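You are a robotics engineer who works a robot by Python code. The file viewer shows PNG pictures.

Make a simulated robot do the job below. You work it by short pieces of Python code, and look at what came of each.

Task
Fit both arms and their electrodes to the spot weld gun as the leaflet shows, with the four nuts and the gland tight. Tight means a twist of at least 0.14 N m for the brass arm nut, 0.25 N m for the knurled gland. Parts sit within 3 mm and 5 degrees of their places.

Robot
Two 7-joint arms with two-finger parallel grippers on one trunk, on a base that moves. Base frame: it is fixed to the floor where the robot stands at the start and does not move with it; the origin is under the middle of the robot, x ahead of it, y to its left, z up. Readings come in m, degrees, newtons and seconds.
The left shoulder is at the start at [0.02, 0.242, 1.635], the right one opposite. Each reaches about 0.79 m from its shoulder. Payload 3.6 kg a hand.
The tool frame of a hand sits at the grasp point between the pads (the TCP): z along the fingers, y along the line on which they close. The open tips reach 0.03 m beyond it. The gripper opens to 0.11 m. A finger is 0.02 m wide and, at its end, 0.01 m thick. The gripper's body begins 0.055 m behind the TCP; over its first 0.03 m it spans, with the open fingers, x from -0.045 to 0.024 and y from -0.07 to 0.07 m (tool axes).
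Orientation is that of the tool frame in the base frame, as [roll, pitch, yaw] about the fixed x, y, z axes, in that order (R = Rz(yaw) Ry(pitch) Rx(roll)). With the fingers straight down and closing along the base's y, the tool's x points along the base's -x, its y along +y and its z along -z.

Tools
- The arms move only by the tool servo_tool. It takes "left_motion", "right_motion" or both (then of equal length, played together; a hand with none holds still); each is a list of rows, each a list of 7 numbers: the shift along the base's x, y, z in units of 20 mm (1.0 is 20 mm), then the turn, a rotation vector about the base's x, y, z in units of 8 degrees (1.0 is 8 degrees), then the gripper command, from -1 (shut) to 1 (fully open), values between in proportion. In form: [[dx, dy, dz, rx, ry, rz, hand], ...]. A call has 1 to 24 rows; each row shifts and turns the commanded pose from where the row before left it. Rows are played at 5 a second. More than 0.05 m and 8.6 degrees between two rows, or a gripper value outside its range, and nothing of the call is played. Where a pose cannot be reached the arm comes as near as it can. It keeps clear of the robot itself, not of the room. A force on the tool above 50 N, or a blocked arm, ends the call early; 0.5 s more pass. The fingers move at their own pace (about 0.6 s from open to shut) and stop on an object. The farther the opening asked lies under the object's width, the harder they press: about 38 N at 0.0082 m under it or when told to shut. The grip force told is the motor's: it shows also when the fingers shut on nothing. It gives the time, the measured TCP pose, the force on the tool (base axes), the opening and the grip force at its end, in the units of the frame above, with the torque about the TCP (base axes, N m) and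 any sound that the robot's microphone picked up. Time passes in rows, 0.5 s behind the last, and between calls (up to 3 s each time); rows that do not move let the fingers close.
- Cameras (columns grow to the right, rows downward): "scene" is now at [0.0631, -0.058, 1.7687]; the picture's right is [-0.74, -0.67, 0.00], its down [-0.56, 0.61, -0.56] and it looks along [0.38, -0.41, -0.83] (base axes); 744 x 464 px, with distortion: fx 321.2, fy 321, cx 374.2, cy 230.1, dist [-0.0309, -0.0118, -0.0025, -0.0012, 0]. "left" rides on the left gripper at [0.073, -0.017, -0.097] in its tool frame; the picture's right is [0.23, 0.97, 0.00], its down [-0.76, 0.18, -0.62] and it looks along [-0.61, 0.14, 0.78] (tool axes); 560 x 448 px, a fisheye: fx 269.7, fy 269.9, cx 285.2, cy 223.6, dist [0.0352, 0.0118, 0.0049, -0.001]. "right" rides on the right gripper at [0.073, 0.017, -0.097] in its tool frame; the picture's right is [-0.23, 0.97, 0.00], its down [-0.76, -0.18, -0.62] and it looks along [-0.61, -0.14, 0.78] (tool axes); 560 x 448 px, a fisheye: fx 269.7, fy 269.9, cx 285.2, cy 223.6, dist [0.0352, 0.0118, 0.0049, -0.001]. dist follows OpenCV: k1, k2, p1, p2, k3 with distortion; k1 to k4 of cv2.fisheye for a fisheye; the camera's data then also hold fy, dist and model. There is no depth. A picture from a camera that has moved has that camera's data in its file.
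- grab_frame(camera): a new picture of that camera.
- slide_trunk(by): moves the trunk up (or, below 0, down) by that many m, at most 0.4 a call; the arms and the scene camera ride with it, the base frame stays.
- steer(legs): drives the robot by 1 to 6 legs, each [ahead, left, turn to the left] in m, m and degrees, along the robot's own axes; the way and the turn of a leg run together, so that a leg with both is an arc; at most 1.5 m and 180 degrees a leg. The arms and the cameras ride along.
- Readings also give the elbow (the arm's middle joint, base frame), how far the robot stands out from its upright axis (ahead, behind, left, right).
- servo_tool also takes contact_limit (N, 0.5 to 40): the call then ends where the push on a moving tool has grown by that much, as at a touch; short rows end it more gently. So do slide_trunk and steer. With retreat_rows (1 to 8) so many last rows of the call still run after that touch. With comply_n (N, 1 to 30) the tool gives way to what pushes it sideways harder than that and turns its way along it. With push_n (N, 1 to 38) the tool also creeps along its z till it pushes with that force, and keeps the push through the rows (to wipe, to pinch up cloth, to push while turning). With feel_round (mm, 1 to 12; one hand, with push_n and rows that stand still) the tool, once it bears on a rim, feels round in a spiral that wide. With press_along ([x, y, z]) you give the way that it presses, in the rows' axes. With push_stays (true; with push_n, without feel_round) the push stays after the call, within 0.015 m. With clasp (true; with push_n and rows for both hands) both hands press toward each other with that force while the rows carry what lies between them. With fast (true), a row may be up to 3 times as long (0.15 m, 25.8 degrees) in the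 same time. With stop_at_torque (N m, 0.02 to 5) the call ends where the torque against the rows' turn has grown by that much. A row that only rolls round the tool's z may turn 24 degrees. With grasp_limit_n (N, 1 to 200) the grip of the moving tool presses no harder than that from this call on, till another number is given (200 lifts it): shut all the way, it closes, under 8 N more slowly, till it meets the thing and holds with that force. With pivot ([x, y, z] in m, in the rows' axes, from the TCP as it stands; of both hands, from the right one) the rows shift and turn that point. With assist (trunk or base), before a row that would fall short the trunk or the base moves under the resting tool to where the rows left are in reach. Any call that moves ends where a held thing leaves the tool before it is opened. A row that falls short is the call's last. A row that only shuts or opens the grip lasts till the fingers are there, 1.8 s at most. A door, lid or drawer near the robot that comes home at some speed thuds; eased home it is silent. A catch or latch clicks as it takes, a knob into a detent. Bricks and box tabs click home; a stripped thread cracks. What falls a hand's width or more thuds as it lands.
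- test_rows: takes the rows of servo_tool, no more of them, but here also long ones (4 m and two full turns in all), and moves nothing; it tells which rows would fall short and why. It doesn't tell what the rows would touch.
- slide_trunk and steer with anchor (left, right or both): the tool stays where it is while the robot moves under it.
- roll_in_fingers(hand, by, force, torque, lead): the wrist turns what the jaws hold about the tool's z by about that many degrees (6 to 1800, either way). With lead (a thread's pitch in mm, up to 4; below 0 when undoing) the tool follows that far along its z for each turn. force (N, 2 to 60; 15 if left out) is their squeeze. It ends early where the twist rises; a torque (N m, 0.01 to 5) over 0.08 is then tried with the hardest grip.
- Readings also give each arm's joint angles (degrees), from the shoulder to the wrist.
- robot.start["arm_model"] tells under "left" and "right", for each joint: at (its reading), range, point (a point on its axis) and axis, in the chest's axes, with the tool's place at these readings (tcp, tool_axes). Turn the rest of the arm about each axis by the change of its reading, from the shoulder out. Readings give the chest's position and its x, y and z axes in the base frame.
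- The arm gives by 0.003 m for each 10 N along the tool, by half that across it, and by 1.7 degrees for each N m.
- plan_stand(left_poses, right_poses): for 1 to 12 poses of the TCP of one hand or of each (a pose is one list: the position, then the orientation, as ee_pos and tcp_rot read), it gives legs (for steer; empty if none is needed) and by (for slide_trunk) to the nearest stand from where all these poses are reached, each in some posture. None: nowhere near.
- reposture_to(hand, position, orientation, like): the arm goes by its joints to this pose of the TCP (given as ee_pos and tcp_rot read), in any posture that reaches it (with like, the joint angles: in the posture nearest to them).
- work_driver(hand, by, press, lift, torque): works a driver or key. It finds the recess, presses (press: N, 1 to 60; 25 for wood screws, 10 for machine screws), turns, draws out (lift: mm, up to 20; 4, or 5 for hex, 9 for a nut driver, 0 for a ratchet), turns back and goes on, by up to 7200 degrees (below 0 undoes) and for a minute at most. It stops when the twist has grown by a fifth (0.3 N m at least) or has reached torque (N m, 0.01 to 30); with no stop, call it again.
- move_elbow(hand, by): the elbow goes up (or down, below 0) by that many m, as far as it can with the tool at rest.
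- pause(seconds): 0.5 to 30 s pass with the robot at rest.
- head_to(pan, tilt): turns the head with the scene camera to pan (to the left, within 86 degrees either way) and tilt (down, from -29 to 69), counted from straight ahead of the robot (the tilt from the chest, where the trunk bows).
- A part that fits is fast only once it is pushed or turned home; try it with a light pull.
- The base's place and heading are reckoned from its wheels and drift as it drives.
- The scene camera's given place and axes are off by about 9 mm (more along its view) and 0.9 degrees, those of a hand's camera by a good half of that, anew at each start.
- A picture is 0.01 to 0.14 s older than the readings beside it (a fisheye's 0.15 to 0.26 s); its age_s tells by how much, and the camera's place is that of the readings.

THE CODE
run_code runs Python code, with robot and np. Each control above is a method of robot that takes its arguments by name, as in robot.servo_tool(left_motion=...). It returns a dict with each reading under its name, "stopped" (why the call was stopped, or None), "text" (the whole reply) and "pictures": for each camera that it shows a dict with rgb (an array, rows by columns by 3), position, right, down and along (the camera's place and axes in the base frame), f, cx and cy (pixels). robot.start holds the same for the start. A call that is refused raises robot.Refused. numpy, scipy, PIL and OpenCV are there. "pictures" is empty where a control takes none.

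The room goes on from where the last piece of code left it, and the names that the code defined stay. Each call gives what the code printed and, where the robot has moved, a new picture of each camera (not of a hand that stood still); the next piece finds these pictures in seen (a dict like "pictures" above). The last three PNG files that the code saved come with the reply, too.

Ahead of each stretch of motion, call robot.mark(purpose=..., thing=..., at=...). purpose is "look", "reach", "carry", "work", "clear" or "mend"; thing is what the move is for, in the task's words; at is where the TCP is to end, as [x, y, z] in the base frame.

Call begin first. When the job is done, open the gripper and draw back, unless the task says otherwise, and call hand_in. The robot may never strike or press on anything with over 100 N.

Request:
begin()

```text
The code runs in /workdir/runs/start0.
time_s: 0.0
left_ee_pos: [0.3449, -0.0496, 1.1955]
left_tcp_rot: [180.0, -0.1, 180.0]
left_force: [-0.6, 0.5, -0.4]
left_wrist_torque: [0.02, 0.01, -0.01]
left_grip_width: 0.11
left_gripper_force: 0.1
left_joint angles: [34.5, -1.8, -65.8, 78.2, 69.5, -116.4, 103.3]
left_elbow: [0.2062, 0.2075, 1.3834]
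right_ee_pos: [0.3895, -0.2418, 1.1572]
right_tcp_rot: [-179.9, 0.0, -180.0]
right_force: [-0.9, -1.3, 1.0]
right_wrist_torque: [0.0, 0.01, -0.01]
right_grip_width: 0.1099
right_gripper_force: 0.1
right_joint angles: [9.8, -4.7, 5.1, 89.2, 36.6, -122.2, 37.1]
right_elbow: [0.1031, -0.2188, 1.3309]
trunk travel left (down, up): [-0.748, 0.015]
robot x, y, heading: [0.002, 0.0002, 0.1]
stands out: [0.448, 0.27, 0.303, 0.312]
chest position: [0.0008, -0.0006, 1.6348]
chest axes: [[1.0, 0.0, 0.0], [0.0, 1.0, 0.0001], [0.0, -0.0001, 1.0]]
head pan, tilt: [-47.6, 56.0]
at 0 s; pictures: scene, right, left
```

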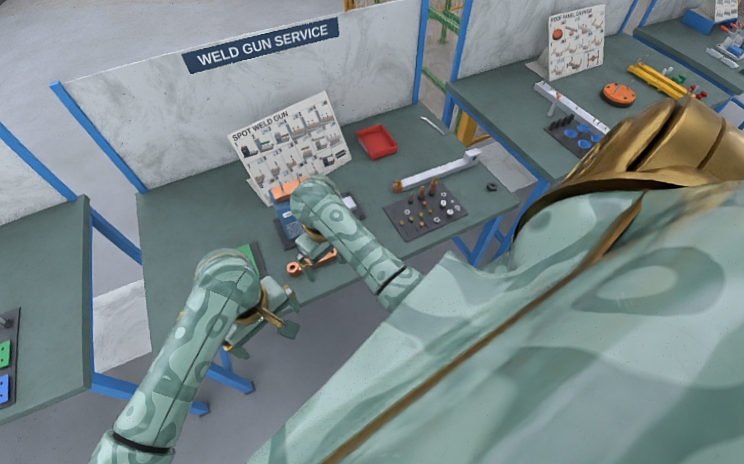

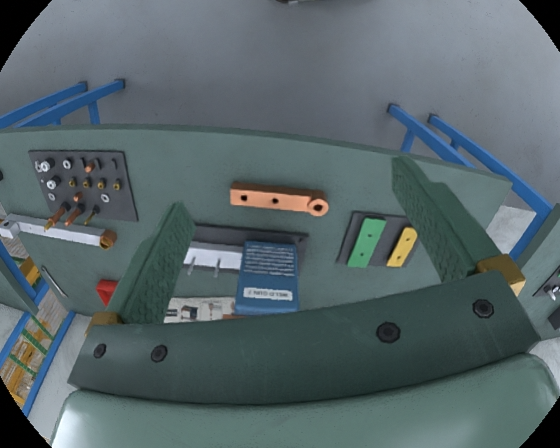

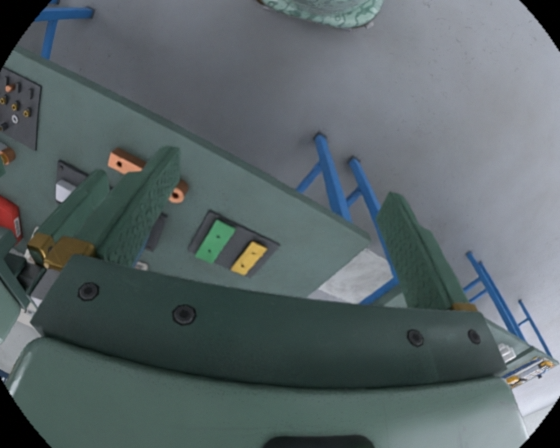

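```python
from PIL import Image
import cv2, json
S=robot.start
print(S.keys())
for k,p in S['pictures'].items():
    print(k,{a:(b if a!='rgb' else b.shape) for a,b in p.items()})
    Image.fromarray(p['rgb']).save(f's0_{k}.png')
def crop(p,box,sc,name):
    rgb=p['rgb'] if isinstance(p,dict) else p
    im=Image.fromarray(rgb).crop(box); im=im.resize((int(im.width*sc),int(im.height*sc)),Image.BICUBIC); im.save(name)
crop(S['pictures']['scene'],(210,80,370,220),7,'a.png')
crop(S['pictures']['scene'],(230,100,530,300),4,'b.png')
crop(S['pictures']['right'],(0,120,440,340),3,'c.png')
print(json.dumps(S['arm_model'],default=str))
```

```text
dict_keys(['stopped', 'text', 'time_s', 'left_ee_pos', 'left_tcp_rot', 'left_force', 'left_wrist_torque', 'left_grip_width', 'left_gripper_force', 'left_joint angles', 'left_elbow', 'right_ee_pos', 'right_tcp_rot', 'right_force', 'right_wrist_torque', 'right_grip_width', 'right_gripper_force', 'right_joint angles', 'right_elbow', 'trunk travel left (down, up)', 'robot x, y, heading', 'stands out', 'chest position', 'chest axes', 'head pan, tilt', 'pictures', 'arm_model'])
scene {'position': array([ 0.0631, -0.058 ,  1.7687]), 'right': array([-7.389e-01, -6.739e-01,  2.000e-04]), 'down': array([-0.5587,  0.6125, -0.5592]), 'along': array([ 0.3767, -0.4133, -0.829 ]), 'f': 321.2, 'cx': 374.2, 'cy': 230.1, 'fy': 321.0, 'dist': array([-0.0309, -0.0118, -0.0025, -0.0012,  0.    ]), 'model': 'radial', 'age_s': 0.103, 'rgb': (464, 744, 3)}
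right {'position': array([ 0.3163, -0.2256,  1.2533]), 'right': array([ 0.2267,  0.974 , -0.002 ]), 'down': array([ 0.7622, -0.1762,  0.623 ]), 'along': array([ 0.6064, -0.1428, -0.7823]), 'f': 269.7, 'cx': 285.2, 'cy': 223.6, 'fy': 269.9, 'dist': array([ 0.0352,  0.0118,  0.0049, -0.001 ]), 'model': 'fisheye', 'age_s': 0.253, 'rgb': (448, 560, 3)}
left {'position': array([ 0.2714, -0.0673,  1.2923]), 'right': array([-2.284e-01,  9.736e-01,  9.000e-04]), 'down': array([0.7624, 0.1783, 0.6221]), 'along': array([ 0.6055,  0.1427, -0.7829]), 'f': 269.7, 'cx': 285.2, 'cy': 223.6, 'fy': 269.9, 'dist': array([ 0.0352,  0.0118,  0.0049, -0.001 ]), 'model': 'fisheye', 'age_s': 0.207, 'rgb': (448, 560, 3)}
{"left": {"at": [34.54, -1.79, -65.8, 78.22, 69.49, -116.37, 103.29], "range": [[-66.0, 170.0], [-23.0, 147.0], [-147.0, 147.0], [2.0, 144.0], [-164.0, 164.0], [-164.0, 164.0], [-172.0, 172.0]], "point": [[0.0195, 0.1738, 0.0002], [0.0195, 0.2419, 0.0002], [0.0726, 0.2389, -0.0768], [0.2058, 0.2055, -0.2491], [0.2597, 0.1272, -0.2665], [0.344, -0.0489, -0.2503], [0.3439, -0.0489, -0.3053]], "axis": [[0.0, -1.0, 0.0001], [0.8235, 0.0, 0.5673], [-0.567, 0.0314, 0.8231], [-0.7585, -0.4097, -0.5068], [-0.4303, 0.8989, -0.0827], [-0.8423, 0.1993, 0.5008], [0.0008, 0.0001, 1.0]], "slides": [false, false, false, false, false, false, false], "tcp": [0.3438, -0.0489, -0.4403], "tool_axes": [[-1.0, 0.0002, 0.0008], [0.0002, 1.0, -0.0001], [-0.0008, -0.0001, -1.0]]}, "right": {"at": [9.8, -4.69, 5.12, 89.21, 36.64, -122.19, 37.08], "range": [[-66.0, 170.0], [-23.0, 147.0], [-147.0, 147.0], [2.0, 144.0], [-164.0, 164.0], [-164.0, 164.0], [-172.0, 172.0]], "point": [[0.0195, -0.1735, 0.0003], [0.0195, -0.2416, 0.0003], [0.0354, -0.2339, -0.0916], [0.1012, -0.2187, -0.3014], [0.1965, -0.2244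, -0.3164], [0.3894, -0.2415, -0.2872], [0.3893, -0.2415, -0.3422]], "axis": [[0.0, -1.0, 0.0001], [-0.9854, 0.0, -0.1705], [0.1699, 0.0817, -0.9821], [-0.0741, -0.9927, -0.0953], [0.9849, -0.0878, 0.149], [0.522, -0.6908, -0.5004], [-0.0003, 0.0001, -1.0]], "slides": [false, false, false, false, false, false, false], "tcp": [0.3893, -0.2415, -0.4772], "tool_axes": [[-1.0, -0.0001, 0.0003], [-0.0001, 1.0, 0.0001], [-0.0003, 0.0001, -1.0]]}}
at 0 s; pictures: a.png, b.png, c.png
```

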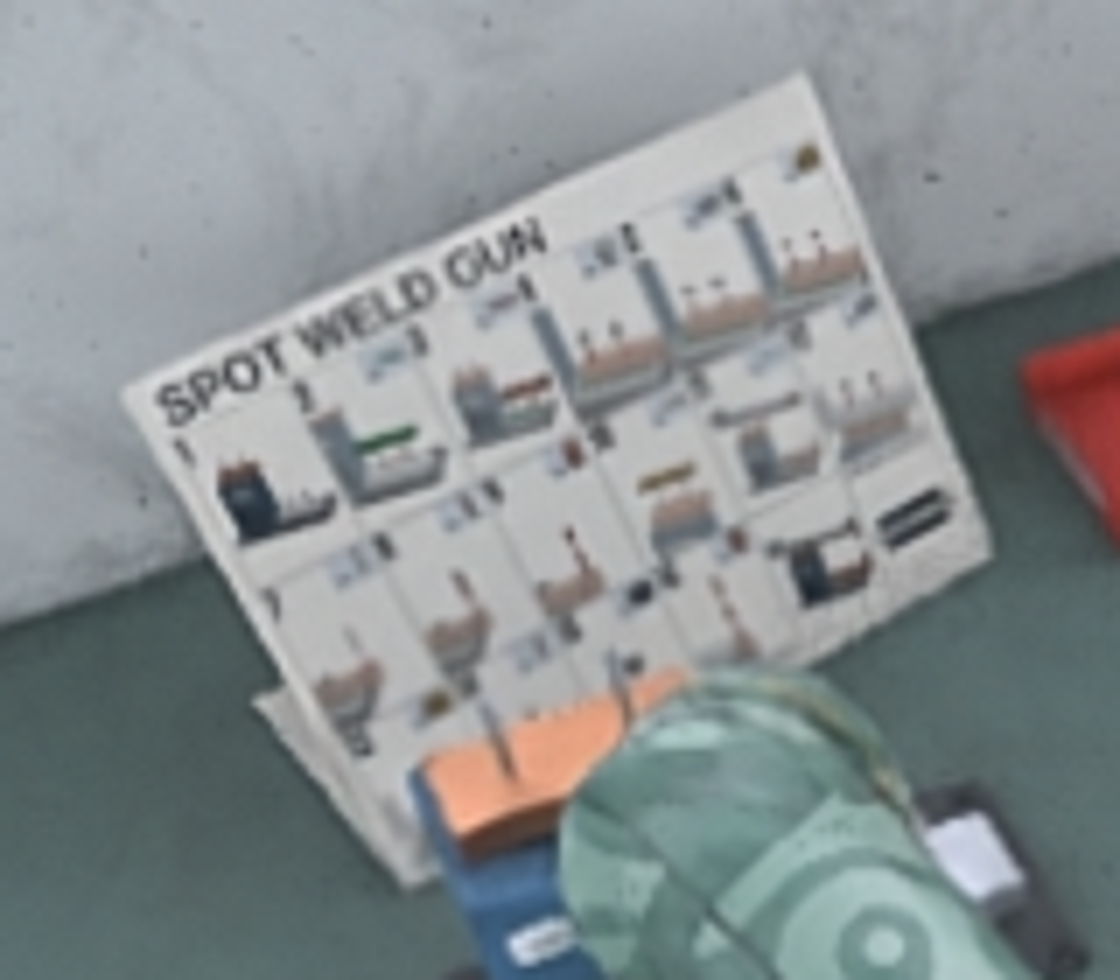

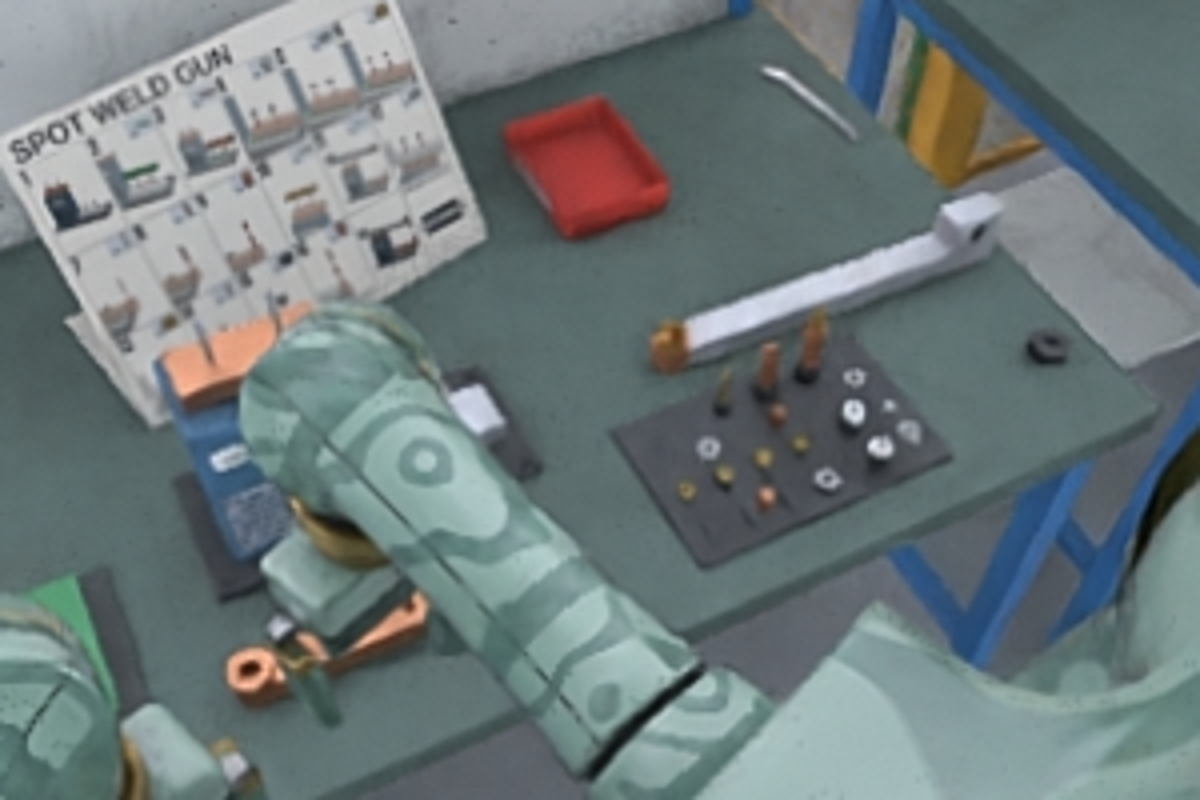

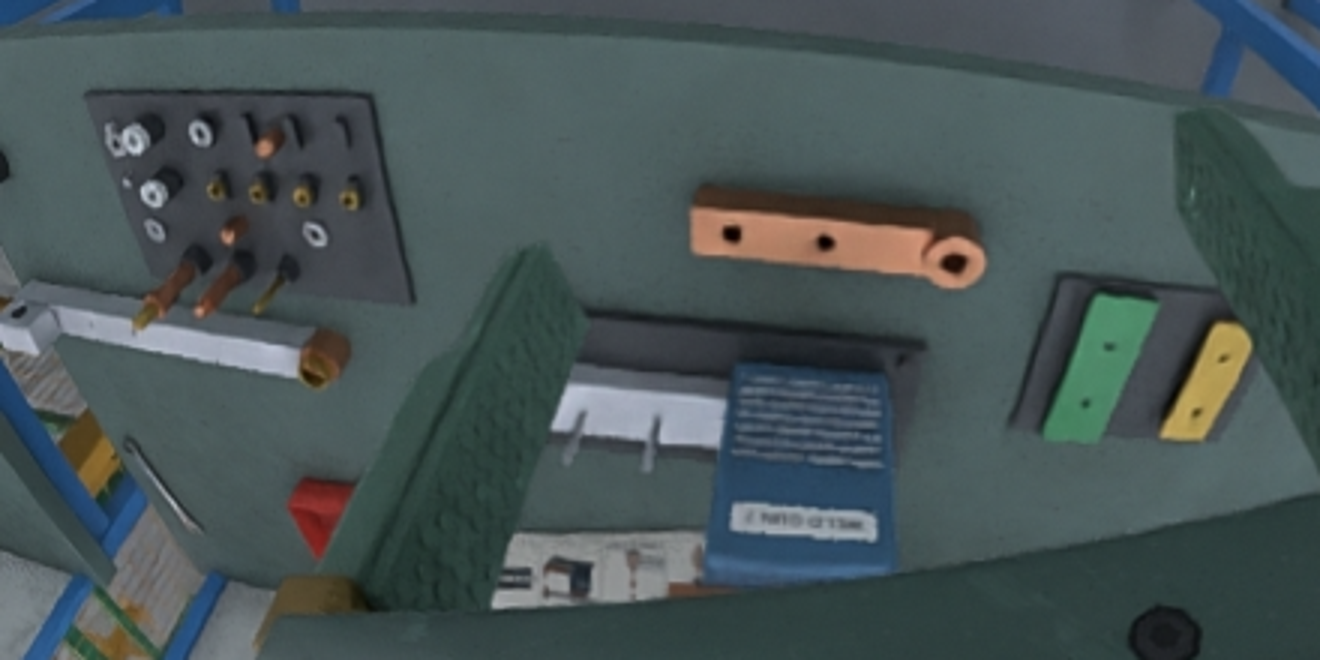

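```python
from scipy.spatial.transform import Rotation as Rot
from scipy.optimize import least_squares
np.set_printoptions(precision=4,suppress=True,linewidth=150)
def Kof(p): return np.array([[p['f'],0,p['cx']],[0,p['fy'],p['cy']],[0,0,1.]])
def Rc(p):
    M=np.array([p['right'],p['down'],p['along']]).T
    u,s,vt=np.linalg.svd(M); return u@vt
def undist(p,uv):
    uv=np.array(uv,float).reshape(-1,1,2)
    if p['model']=='fisheye':
        x=(uv[:,0,0]-p['cx'])/p['f']; y=(uv[:,0,1]-p['cy'])/p['fy']
        rd=np.hypot(x,y)+1e-12; th=rd.copy(); k=p['dist']
        for i in range(12):
            fv=th*(1+k[0]*th**2+k[1]*th**4+k[2]*th**6+k[3]*th**8)-rd
            df=1+3*k[0]*th**2+5*k[1]*th**4+7*k[2]*th**6+9*k[3]*th**8
            th=th-fv/df
        d=np.c_[np.sin(th)*x/rd,np.sin(th)*y/rd,np.cos(th)]
    else:
        n=cv2.undistortPointsIter(uv,Kof(p),np.array(p['dist']),None,None,(3,50,1e-9)).reshape(-1,2) if hasattr(cv2,'undistortPointsIter') else cv2.undistortPoints(uv,Kof(p),np.array(p['dist'])).reshape(-1,2)
        d=np.c_[n,np.ones(len(n))]; d/=np.linalg.norm(d,axis=1)[:,None]
    return d
def ray(p,uv):
    d=undist(p,uv)@Rc(p).T
    return d[0] if np.ndim(uv)==1 else d
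def proj(p,P):
    one=np.ndim(P)==1
    Q=(np.array(P,float).reshape(-1,3)-p['position'])@Rc(p)
    k=p['dist']
    if p['model']=='fisheye':
        r=np.hypot(Q[:,0],Q[:,1])+1e-12; th=np.arctan2(r,Q[:,2])
        rd=th*(1+k[0]*th**2+k[1]*th**4+k[2]*th**6+k[3]*th**8)
        x=rd*Q[:,0]/r; y=rd*Q[:,1]/r
    else:
        a=Q[:,0]/Q[:,2]; b=Q[:,1]/Q[:,2]; r2=a*a+b*b
        g=1+k[0]*r2+k[1]*r2**2+k[4]*r2**3
        x=a*g+2*k[2]*a*b+k[3]*(r2+2*a*a); y=b*g+k[2]*(r2+2*b*b)+2*k[3]*a*b
    o=np.c_[p['f']*x+p['cx'],p['fy']*y+p['cy']]
    return o[0] if one else o
def onz(p,uv,z):
    d=ray(p,uv); t=(z-p['position'][2])/d[...,2]
    return p['position']+d*(t[...,None] if np.ndim(t) else t)
def tri(obs):
    A=np.zeros((3,3)); b=np.zeros(3)
    for p,uv in obs:
        d=ray(p,np.array(uv,float)); M=np.eye(3)-np.outer(d,d); A+=M; b+=M@p['position']
    X=np.linalg.solve(A,b)
    return X,[np.round(proj(p,X)-np.array(uv),1) for p,uv in obs]
P0=S['pictures']; sc=P0['scene']; rr=P0['right']; ll=P0['left']
print('arm eye',tri([(sc,(293,267)),(rr,(318,207)),(ll,(177,195))]))
print('mat corner',tri([(sc,(406,242)),(rr,(124,151.5))]))
print('mat corner2',tri([(sc,(383,208)),(rr,(138,221)),(ll,(37,150))]))
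print('mat corner3',tri([(sc,(468,214)),(rr,(28.5,150.5))]))
print('green',tri([(rr,(370,235)),(ll,(219.5,234))]))
```

```text
arm eye (array([ 0.5944, -0.2294,  0.8442]), [array([-4.4, -1.4]), array([ 0.1, -6.5]), array([-4.7, -1.3])])
mat corner (array([ 0.4232, -0.6283,  0.7237]), [array([-1.2, -3.1]), array([ 0.7, -5.6])])
mat corner2 (array([ 0.5743, -0.65  ,  0.7834]), [array([-3.4, -2.8]), array([-1.3, -6.4]), array([-1.4, -0.7])])
mat corner3 (array([ 0.3106, -0.8671,  0.7706]), [array([-1.4, -3.3]), array([ 0.3, -5.7])])
green (array([ 0.7294, -0.1278,  0.8029]), [array([-0.4, -3.8]), array([-0.8,  3.4])])
at 0 s; pictures: none, as the robot has not moved
```

```python
def topdown(p,z,xr,yr,res,name=None,grid=0.1):
    xs=np.arange(xr[1],xr[0],-res); ys=np.arange(yr[1],yr[0],-res)
    X,Y=np.meshgrid(xs,ys,indexing='ij')
    Pw=np.c_[X.ravel(),Y.ravel(),np.full(X.size,z)]
    uv=proj(p,Pw)
    front=((Pw-p['position'])@p['along'])/np.linalg.norm(Pw-p['position'],axis=1)>(0.45 if p['model']!='fisheye' else 0.1)
    uv[~front]=-10
    im=cv2.remap(p['rgb'],uv[:,0].reshape(X.shape).astype(np.float32),uv[:,1].reshape(X.shape).astype(np.float32),cv2.INTER_CUBIC)
    if grid:
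        for x in np.arange(np.ceil(xr[0]/grid)*grid,xr[1],grid):
            r=int(round((xr[1]-x)/res)); cv2.line(im,(0,r),(12,r),(255,255,0),1); cv2.putText(im,f'{x:.2f}',(14,r+4),0,0.4,(255,255,0),1)
            for y in np.arange(np.ceil(yr[0]/grid)*grid,yr[1],grid):
                c=int(round((yr[1]-y)/res)); cv2.circle(im,(c,r),1,(255,255,0),-1)
        for y in np.arange(np.ceil(yr[0]/grid)*grid,yr[1],grid):
            c=int(round((yr[1]-y)/res)); cv2.line(im,(c,0),(c,12),(255,255,0),1); cv2.putText(im,f'{y:.2f}',(c-15,24),0,0.4,(255,255,0),1)
    if name: Image.fromarray(im).save(name)
    return im
topdown(sc,0.8,(0.1,1.3),(-1.3,0.5),0.0015,'a.png')
topdown(rr,0.8,(0.1,1.3),(-1.3,0.5),0.0015,'b.png')
topdown(ll,0.8,(0.1,1.3),(-1.3,0.5),0.0015,'c.png');
```

```text
at 0 s; pictures: a.png, b.png, c.png
```

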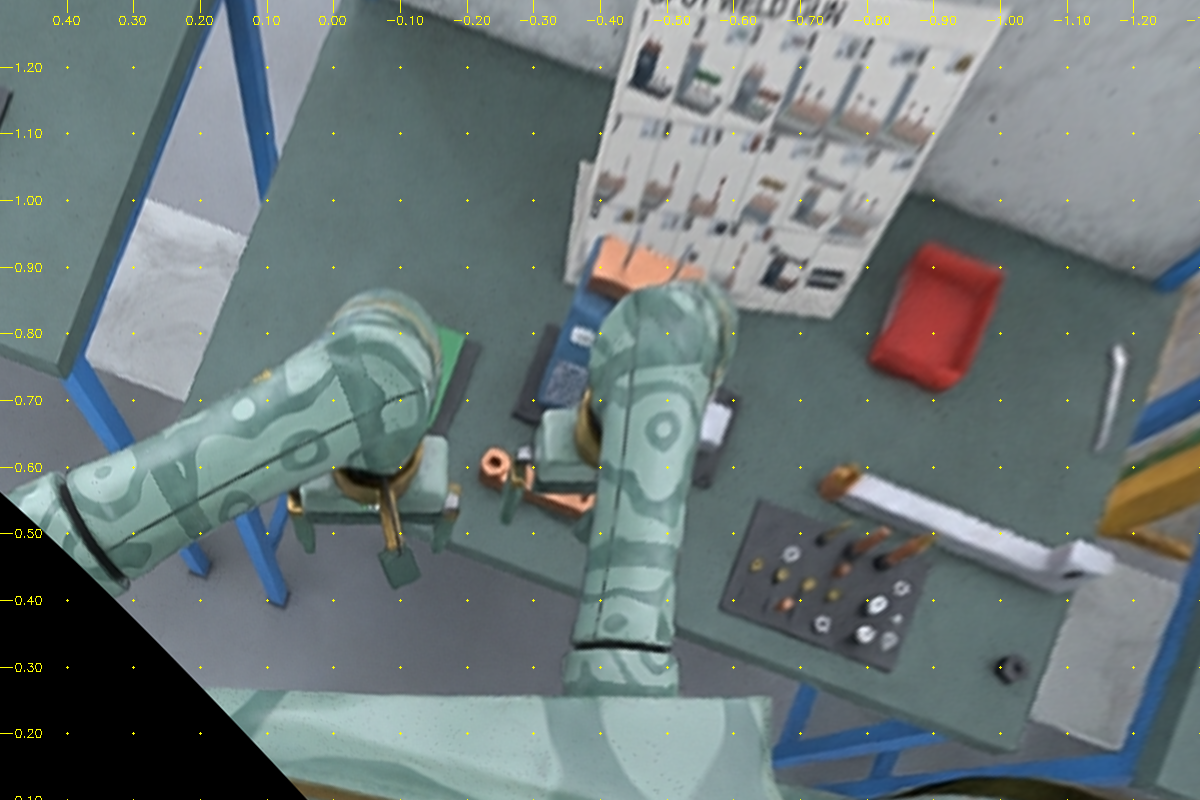

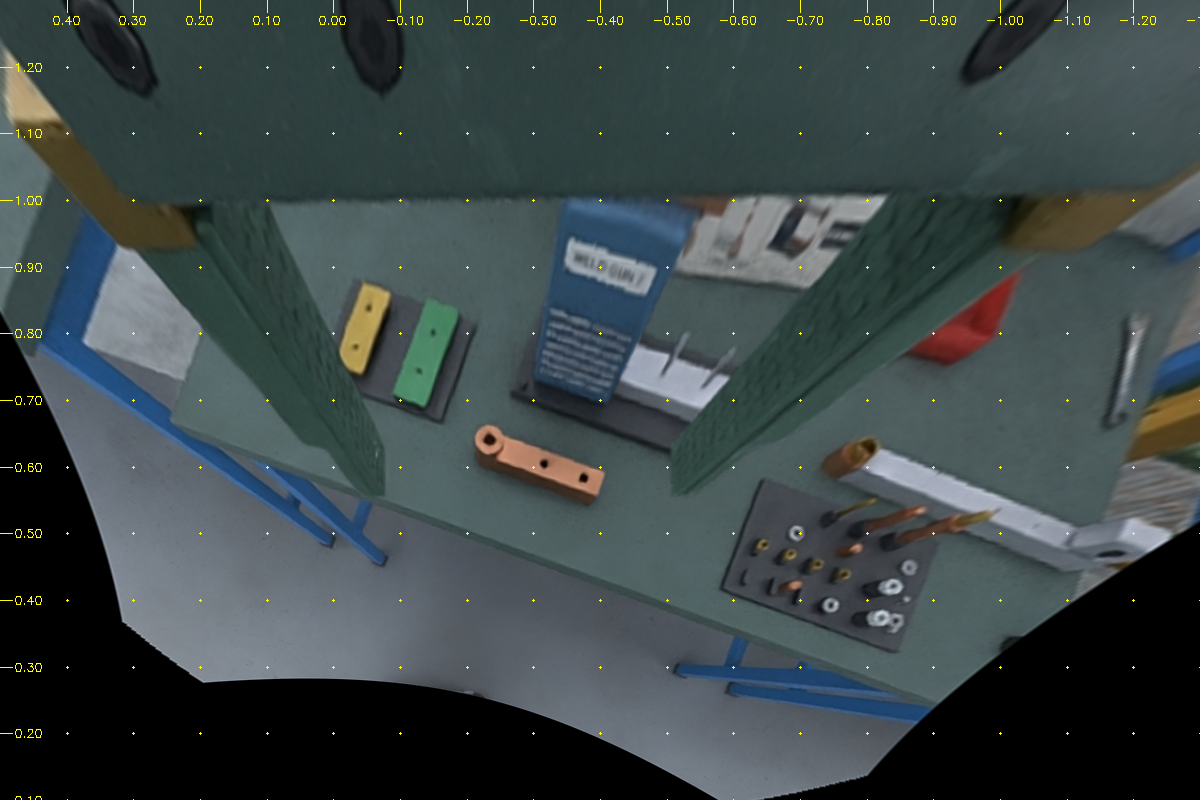

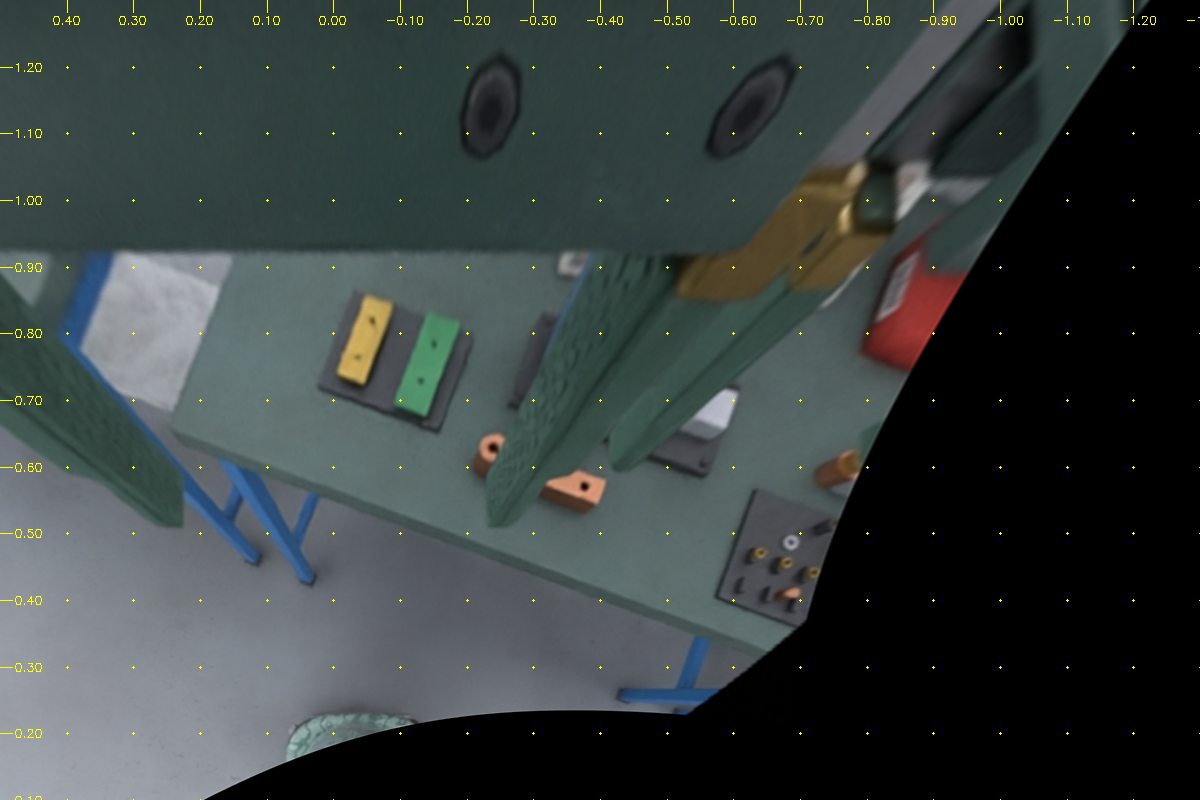

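```python
TH=np.radians(-20.0)
U=np.array([np.cos(TH),np.sin(TH),0]); V=np.array([-np.sin(TH),np.cos(TH),0]); Z=np.array([0,0,1.])
def W(u,v,z): return u*U+v*V+z*Z
def B(P): P=np.array(P); return np.array([P@U,P@V,P[...,2]]).T
def rpy(R): return Rot.from_matrix(R).as_euler('xyz',degrees=True)
def Rof(e): return Rot.from_euler('xyz',e,degrees=True).as_matrix()
def Rdown(yaw=0): return Rof([180,0,180+np.degrees(TH)+yaw])
def pose(u,v,z,yaw=0): return list(map(float,np.r_[W(u,v,z),rpy(Rdown(yaw))]))
print(B(onz(rr,np.array([[350,211],[338,265],[124,151.5],[138,221],[28.5,150.5],[309,234]],float),0.8)))
for p,uv in [(ll,(320,27)),(ll,(380,10)),(ll,(262,3)),(rr,(315,3))]:
    print([B(onz(p,np.array(uv,float),z)) for z in (0.1,0.3,0.6,0.9)])
r=robot.plan_stand(left_poses=[pose(0.765,0.24,0.83,90),pose(0.65,-0.09,0.83,90),pose(0.81,-0.22,0.88,90),pose(0.81,-0.08,1.1,90)],right_poses=[pose(0.635,-0.84,0.83),pose(0.81,-0.68,0.83,90),pose(0.62,-0.45,0.83),pose(0.81,-0.25,0.88),pose(0.81,-0.35,1.15),pose(0.81,-0.08,1.1)])
print(r['text'])
crop(ll,(200,0,440,100),5,'a.png')
```

```text
[[ 0.6826  0.0701  0.8   ]
 [ 0.848   0.0854  0.8   ]
 [ 0.5905 -0.4006  0.8   ]
 [ 0.7671 -0.4045  0.8   ]
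 [ 0.5899 -0.6798  0.8   ]
 [ 0.7558 -0.0053  0.8   ]]
[array([0.157 , 0.1175, 0.1   ]), array([0.1773, 0.1027, 0.3   ]), array([0.2078, 0.0806, 0.6   ]), array([0.2382, 0.0585, 0.9   ])]
[array([-0.054 ,  0.2684,  0.1   ]), array([0.0017, 0.2284, 0.3   ]), array([0.0852, 0.1683, 0.6   ]), array([0.1688, 0.1082, 0.9   ])]
[array([ 0.2017, -0.1272,  0.1   ]), array([ 0.2145, -0.1009,  0.3   ]), array([ 0.2337, -0.0615,  0.6   ]), array([ 0.2529, -0.022 ,  0.9   ])]
[array([ 0.2176, -0.0119,  0.1   ]), array([ 0.2448, -0.0278,  0.3   ]), array([ 0.2856, -0.0517,  0.6   ]), array([ 0.3264, -0.0756,  0.9   ])]
legs: [[0.3, -0.225, 0.0], [0.0, 0.0, -30.0]]
by: -0.5
at 0 s; pictures: scene, a.png
```

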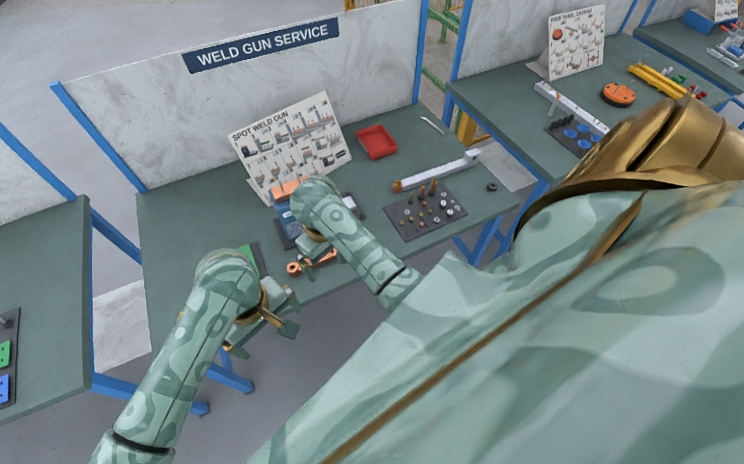

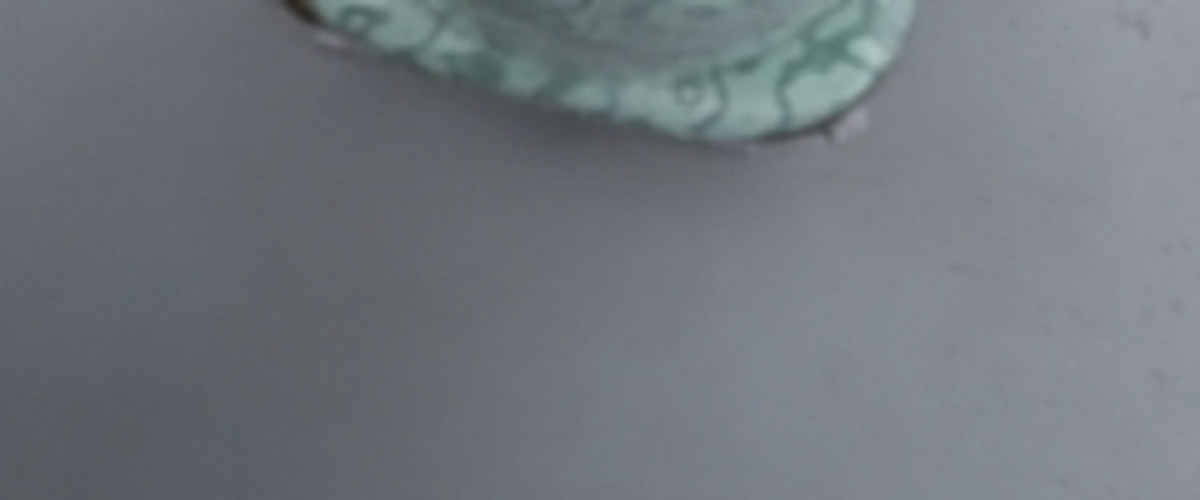

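```python
AM=S['arm_model']
def fk(side,q,full=False):
    m=AM[side]; R=np.eye(3); t=np.zeros(3); pts=[]; axs=[]
    for i in range(7):
        a=np.array(m['axis'][i]); a/=np.linalg.norm(a); p=np.array(m['point'][i])
        pts.append(R@p+t); axs.append(R@a)
        Ri=Rot.from_rotvec(a*np.radians(q[i]-m['at'][i])).as_matrix()
        t=R@(p-Ri@p)+t; R=R@Ri
    P=R@np.array(m['tcp'])+t; Rt=R@np.array(m['tool_axes']).T
    return (P,Rt,np.array(pts),np.array(axs)) if full else (P,Rt)
def ik(side,P,Rt,q0=None,margin=3,w=1e-4):
    m=AM[side]; lo=np.array(m['range'])[:,0]+margin; hi=np.array(m['range'])[:,1]-margin
    q0=np.clip(np.array(m['at'] if q0 is None else q0,float),lo+.01,hi-.01)
    def f(q):
        p,R=fk(side,q); return np.r_[p-P,0.2*Rot.from_matrix(R@Rt.T).as_rotvec(),w*np.radians(q-q0)]
    s=least_squares(f,q0,bounds=(lo,hi),x_scale=50,max_nfev=60)
    return s.x,np.linalg.norm(s.fun[:6])
Rd=Rof([180,0,180])
for dz in (-0.5,-0.4,-0.3,-0.2,-0.1):
    print(dz,[(x,round(ik('right',np.array([x,-0.1,dz]),Rd)[1],3)) for x in (0.25,0.3,0.35,0.4,0.45,0.5,0.55,0.6)])
for dz in (-0.5,-0.4,-0.3):
    print(dz,[(y,round(ik('right',np.array([0.49,y,dz]),Rd)[1],3)) for y in (0.2,0.1,0,-0.1,-0.4,-0.5,-0.6)])
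```

```text
-0.5 [(0.25, np.float64(0.0)), (0.3, np.float64(0.0)), (0.35, np.float64(0.0)), (0.4, np.float64(0.0)), (0.45, np.float64(0.0)), (0.5, np.float64(0.0)), (0.55, np.float64(0.022)), (0.6, np.float64(0.055))]
-0.4 [(0.25, np.float64(0.0)), (0.3, np.float64(0.0)), (0.35, np.float64(0.0)), (0.4, np.float64(0.0)), (0.45, np.float64(0.0)), (0.5, np.float64(0.0)), (0.55, np.float64(0.0)), (0.6, np.float64(0.023))]
-0.3 [(0.25, np.float64(0.039)), (0.3, np.float64(0.042)), (0.35, np.float64(0.04)), (0.4, np.float64(0.032)), (0.45, np.float64(0.016)), (0.5, np.float64(0.0)), (0.55, np.float64(0.0)), (0.6, np.float64(0.004))]
-0.2 [(0.25, np.float64(0.1)), (0.3, np.float64(0.0)), (0.35, np.float64(0.097)), (0.4, np.float64(0.089)), (0.45, np.float64(0.0)), (0.5, np.float64(0.0)), (0.55, np.float64(0.0)), (0.6, np.float64(0.0))]
-0.1 [(0.25, np.float64(0.0)), (0.3, np.float64(0.0)), (0.35, np.float64(0.0)), (0.4, np.float64(0.0)), (0.45, np.float64(0.0)), (0.5, np.float64(0.0)), (0.55, np.float64(0.0)), (0.6, np.float64(0.001))]
-0.5 [(0.2, np.float64(0.099)), (0.1, np.float64(0.046)), (0, np.float64(0.008)), (-0.1, np.float64(0.0)), (-0.4, np.float64(0.0)), (-0.5, np.float64(0.013)), (-0.6, np.float64(0.051))]
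-0.4 [(0.2, np.float64(0.072)), (0.1, np.float64(0.016)), (0, np.float64(0.0)), (-0.1, np.float64(0.0)), (-0.4, np.float64(0.0)), (-0.5, np.float64(0.0)), (-0.6, np.float64(0.019))]
-0.3 [(0.2, np.float64(0.057)), (0.1, np.float64(0.0)), (0, np.float64(0.0)), (-0.1, np.float64(0.0)), (-0.4, np.float64(0.0)), (-0.5, np.float64(0.0)), (-0.6, np.float64(0.0))]
at 0 s; pictures: none, as the robot has not moved
```

```python
def show(r,keys=None):
    for k,v in r.items():
        if k in('pictures','text'): continue
        if keys is None or any(s in k for s in keys): print(k,v)
robot.mark(purpose='reach',thing='spot weld gun',at=list(map(float,W(0.72,-0.41,1.157))))
r=robot.head_to(pan=-5,tilt=55)
PRE=robot.grab_frame(camera='scene')['pictures']['scene']
tgt=W(0.32,-0.17,0)[:2]-np.array([0.002,0.0002]); h=np.radians(-20.1/2)
al=np.array([[np.cos(h),np.sin(h)],[-np.sin(h),np.cos(h)]])@tgt/(np.sin(h)/h)
print(al)
r=robot.steer(legs=[[float(al[0]),float(al[1]),-20.1]])
print(r['text'])
```

```text
[ 0.2853 -0.2244]
time_s: 5.0
left_ee_pos: [0.5495, -0.4342, 1.1947]
left_tcp_rot: [179.9, -0.1, 160.4]
left_force: [-0.2, -0.6, -0.4]
left_wrist_torque: [-0.02, 0.02, -0.01]
left_grip_width: 0.11
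left_gripper_force: 0.1
left_joint angles: [34.6, -1.8, -65.8, 78.2, 69.5, -116.4, 103.3]
left_elbow: [0.5043, -0.1454, 1.3862]
right_ee_pos: [0.5291, -0.6307, 1.1576]
right_tcp_rot: [-180.0, -0.1, 160.3]
right_force: [-0.6, 0.4, 0.0]
right_wrist_torque: [0.04, 0.0, -0.02]
right_grip_width: 0.1099
right_gripper_force: 0.0
right_joint angles: [9.8, -4.7, 5.2, 89.2, 36.7, -122.2, 37.1]
right_elbow: [0.2643, -0.5147, 1.3354]
trunk travel left (down, up): [-0.748, 0.015]
robot x, y, heading: [0.2404, -0.269, -19.4]
stands out: [0.449, 0.316, 0.302, 0.313]
chest position: [0.2435, -0.2729, 1.6356]
chest axes: [[0.9419, -0.3358, -0.0008], [0.3358, 0.9419, 0.0007], [0.0005, -0.0009, 1.0]]
head pan, tilt: [-5.1, 54.9]
at 5 s; pictures: scene, right, left
```

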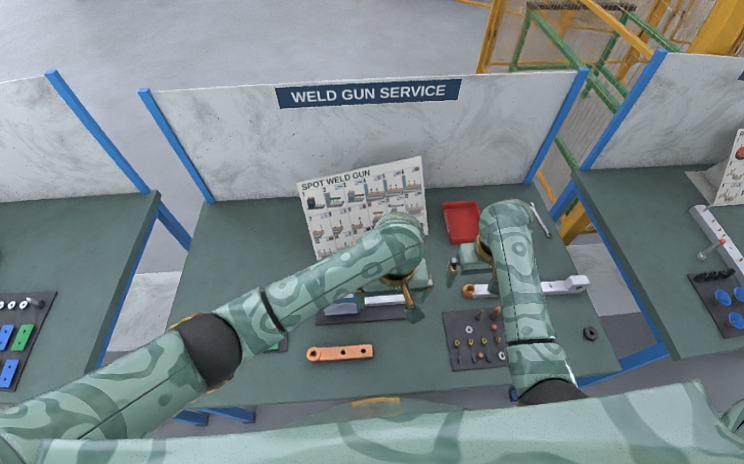

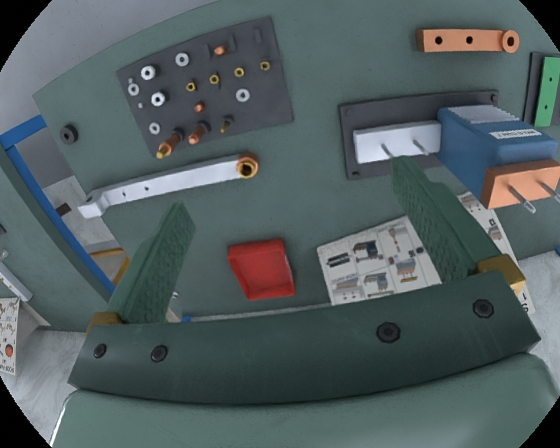

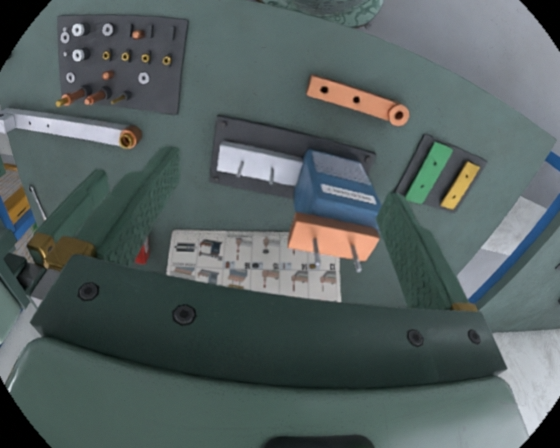

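```python
P1=dict(seen)
crop(P1['left'],(150,60,420,310),4.5,'a.png')
crop(P1['right'],(50,10,310,230),5,'b.png')
crop(P1['right'],(300,10,560,310),4,'c.png')
s1,r1,l1=P1['scene'],P1['right'],P1['left']
def T(*obs):
    X,res=tri(obs); return B(X),res
print('stud up R',T((r1,(533,210)),(l1,(318,266))))
print('copper corner',T((r1,(488,208)),(l1,(289,246))))
print('low stud',T((r1,(398,159)),(l1,(238,179))))
print('low stud2',T((r1,(427,155)),(l1,(271,184))))
print('eye',T((r1,(510,41)),(l1,(399,115)),(s1,(313,353))))
print('leaf BR',T((r1,(317,248)),(l1,(173,230))))
print('holder',T((r1,(247,168)),(l1,(128,140)),(s1,(468,290))))
```

```text
stud up R (array([ 0.8368, -0.1376,  1.0535]), [array([-0.3, -1.2]), array([-0.2,  1.2])])
copper corner (array([ 0.8581, -0.1716,  1.0057]), [array([-0.7, -3.4]), array([-0.5,  3.1])])
low stud (array([ 0.8268, -0.2661,  0.8965]), [array([-0.6, -2.3]), array([-0.2,  2.1])])
low stud2 (array([ 0.8365, -0.2082,  0.8773]), [array([-0.7, -2.9]), array([-0.3,  2.7])])
eye (array([ 0.6606, -0.0231,  0.8378]), [array([ 0.2, -4.6]), array([-3. ,  0.2]), array([-1.5, -2. ])])
leaf BR (array([ 1.0631, -0.4186,  0.803 ]), [array([-0.4, -3. ]), array([-0.6,  2.7])])
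holder (array([ 0.8258, -0.5134,  0.8151]), [array([-2.5, -4.9]), array([-1.1,  0.7]), array([-1.7, -2.4])])
at 5 s; pictures: a.png, b.png, c.png
```

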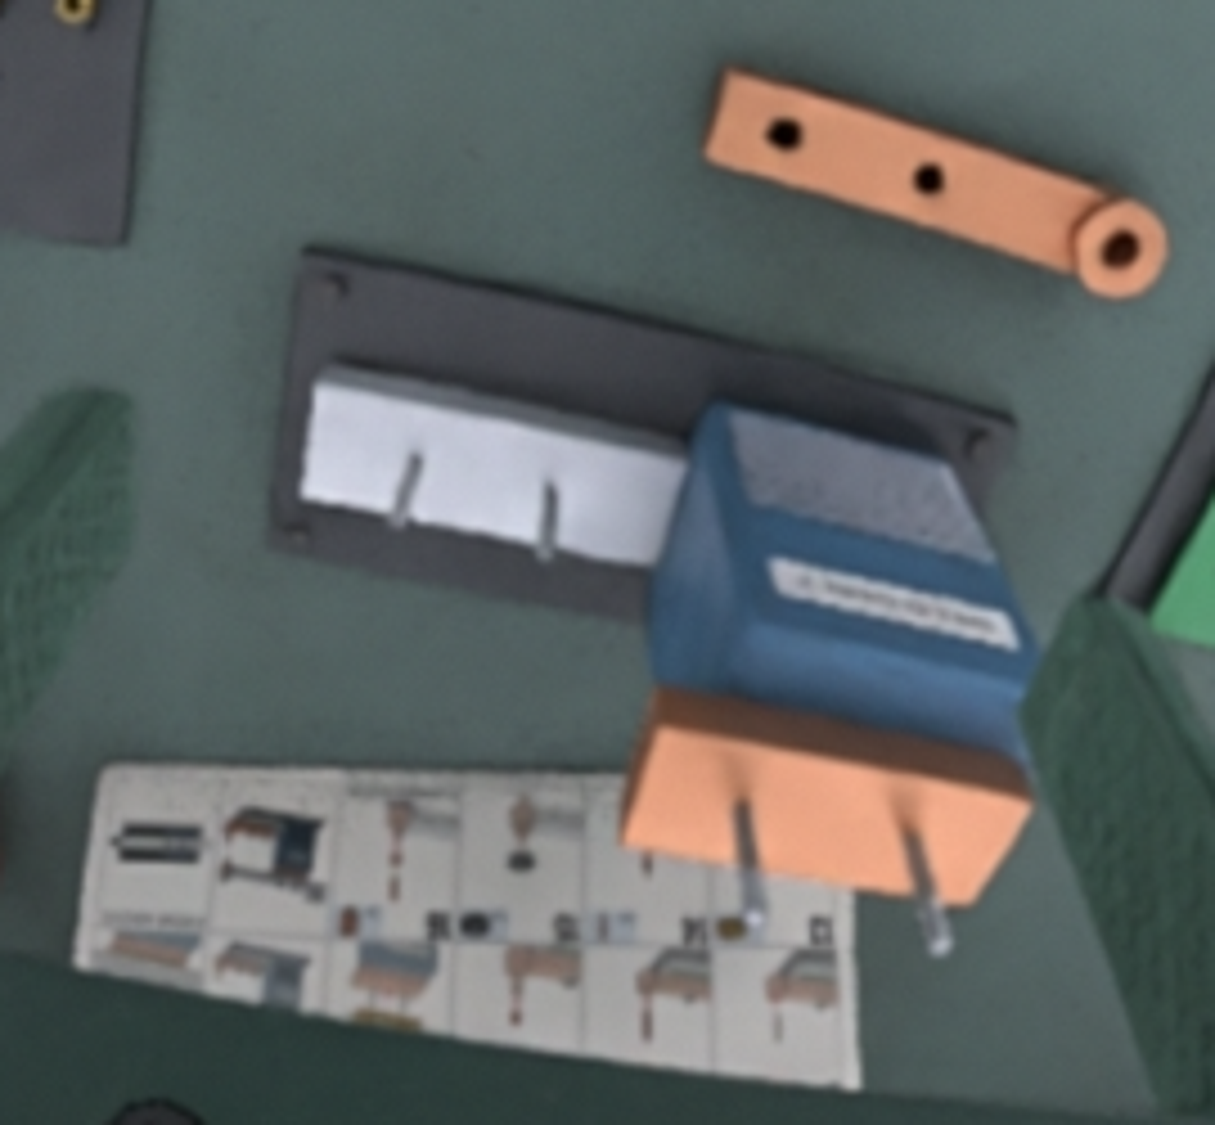

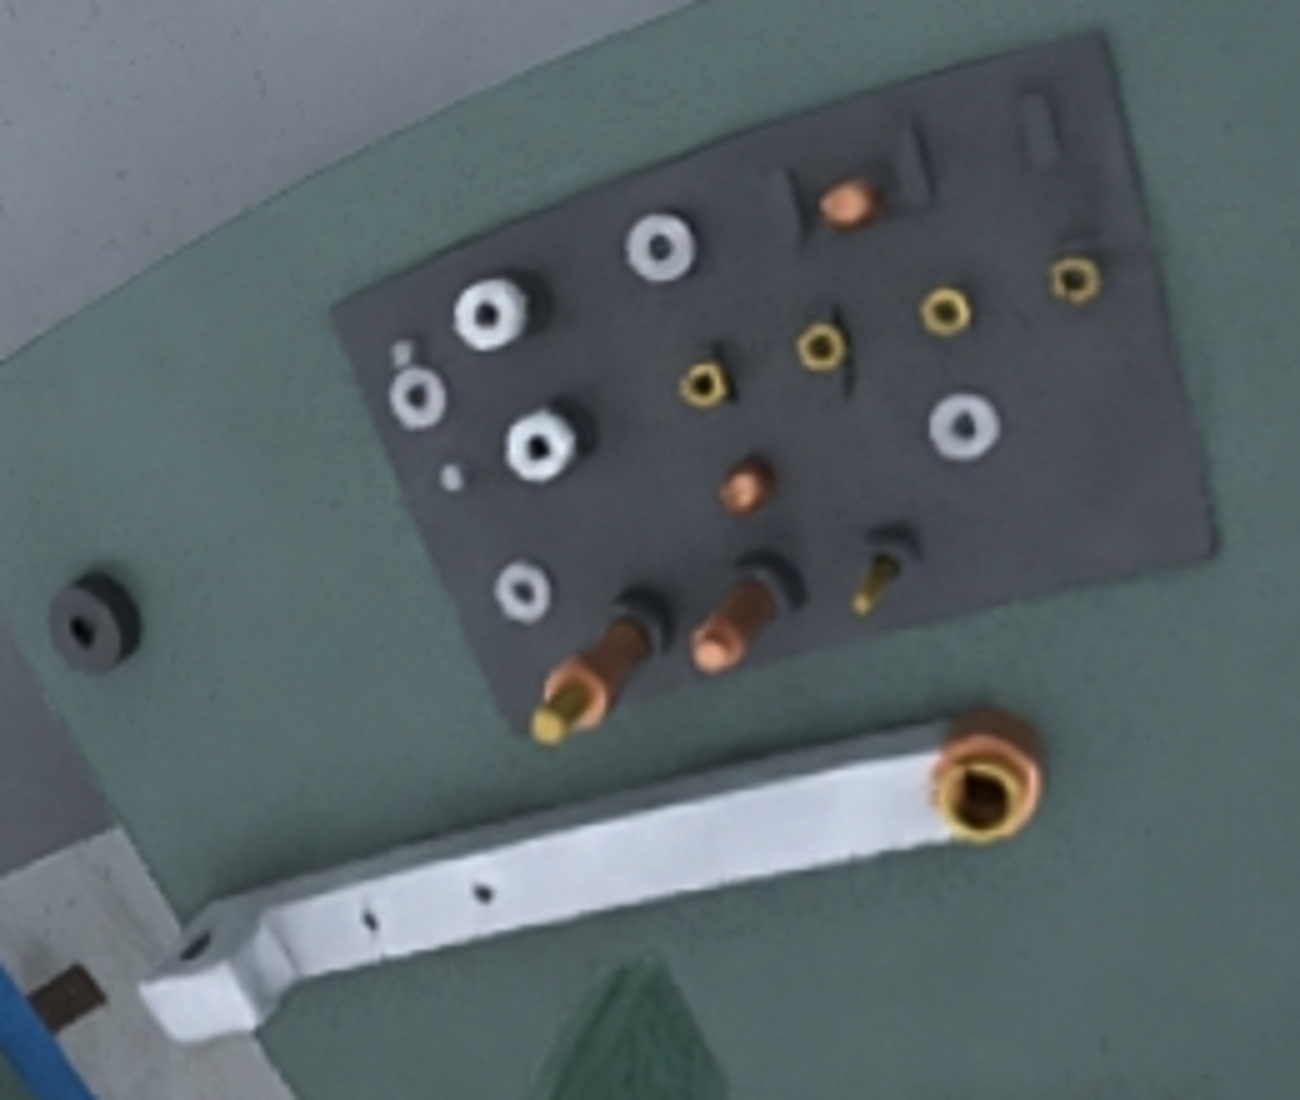

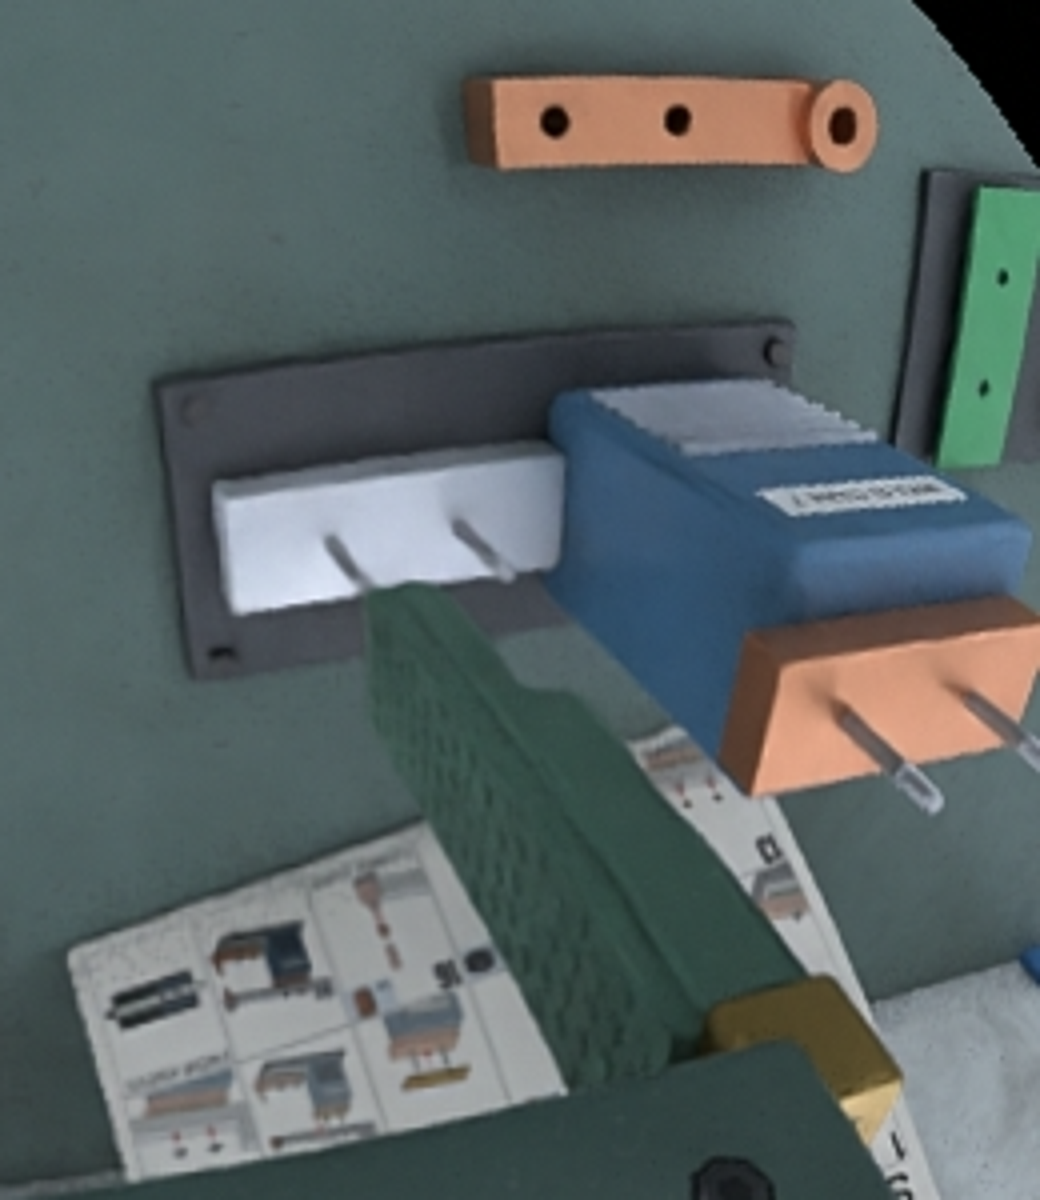

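```python
crop(s1,(280,140,450,280),7,'a.png')
print('TL',T((s1,(297,181)),(sc,(227,135))))
print('TR',T((s1,(422,156)),(sc,(325,90))))
print('BR',T((s1,(428,234)),(sc,(352,159))))
print('BR',B(onz(s1,np.array([428,234.]),0.8)),B(onz(l1,np.array([[173,230.],[280,231]]),0.8)),B(onz(r1,np.array([[317,248.],[405,215],[468,191]]),0.8)))
```

```text
TL (array([1.1685, 0.0106, 0.9939]), [array([0.9, 0.6]), array([-1. , -0.4])])
TR (array([ 1.2545, -0.4185,  0.996 ]), [array([0.1, 0. ]), array([-0.1, -0. ])])
BR (array([ 1.1081, -0.4534,  0.7181]), [array([0.5, 0.2]), array([-0.4,  0. ])])
BR [ 1.0546 -0.4305  0.8   ] [[ 1.0565 -0.4177  0.8   ]
 [ 0.9963 -0.1561  0.8   ]] [[ 1.0755 -0.4193  0.8   ]
 [ 1.0239 -0.2105  0.8   ]
 [ 0.9888 -0.0538  0.8   ]]
at 5 s; pictures: a.png
```

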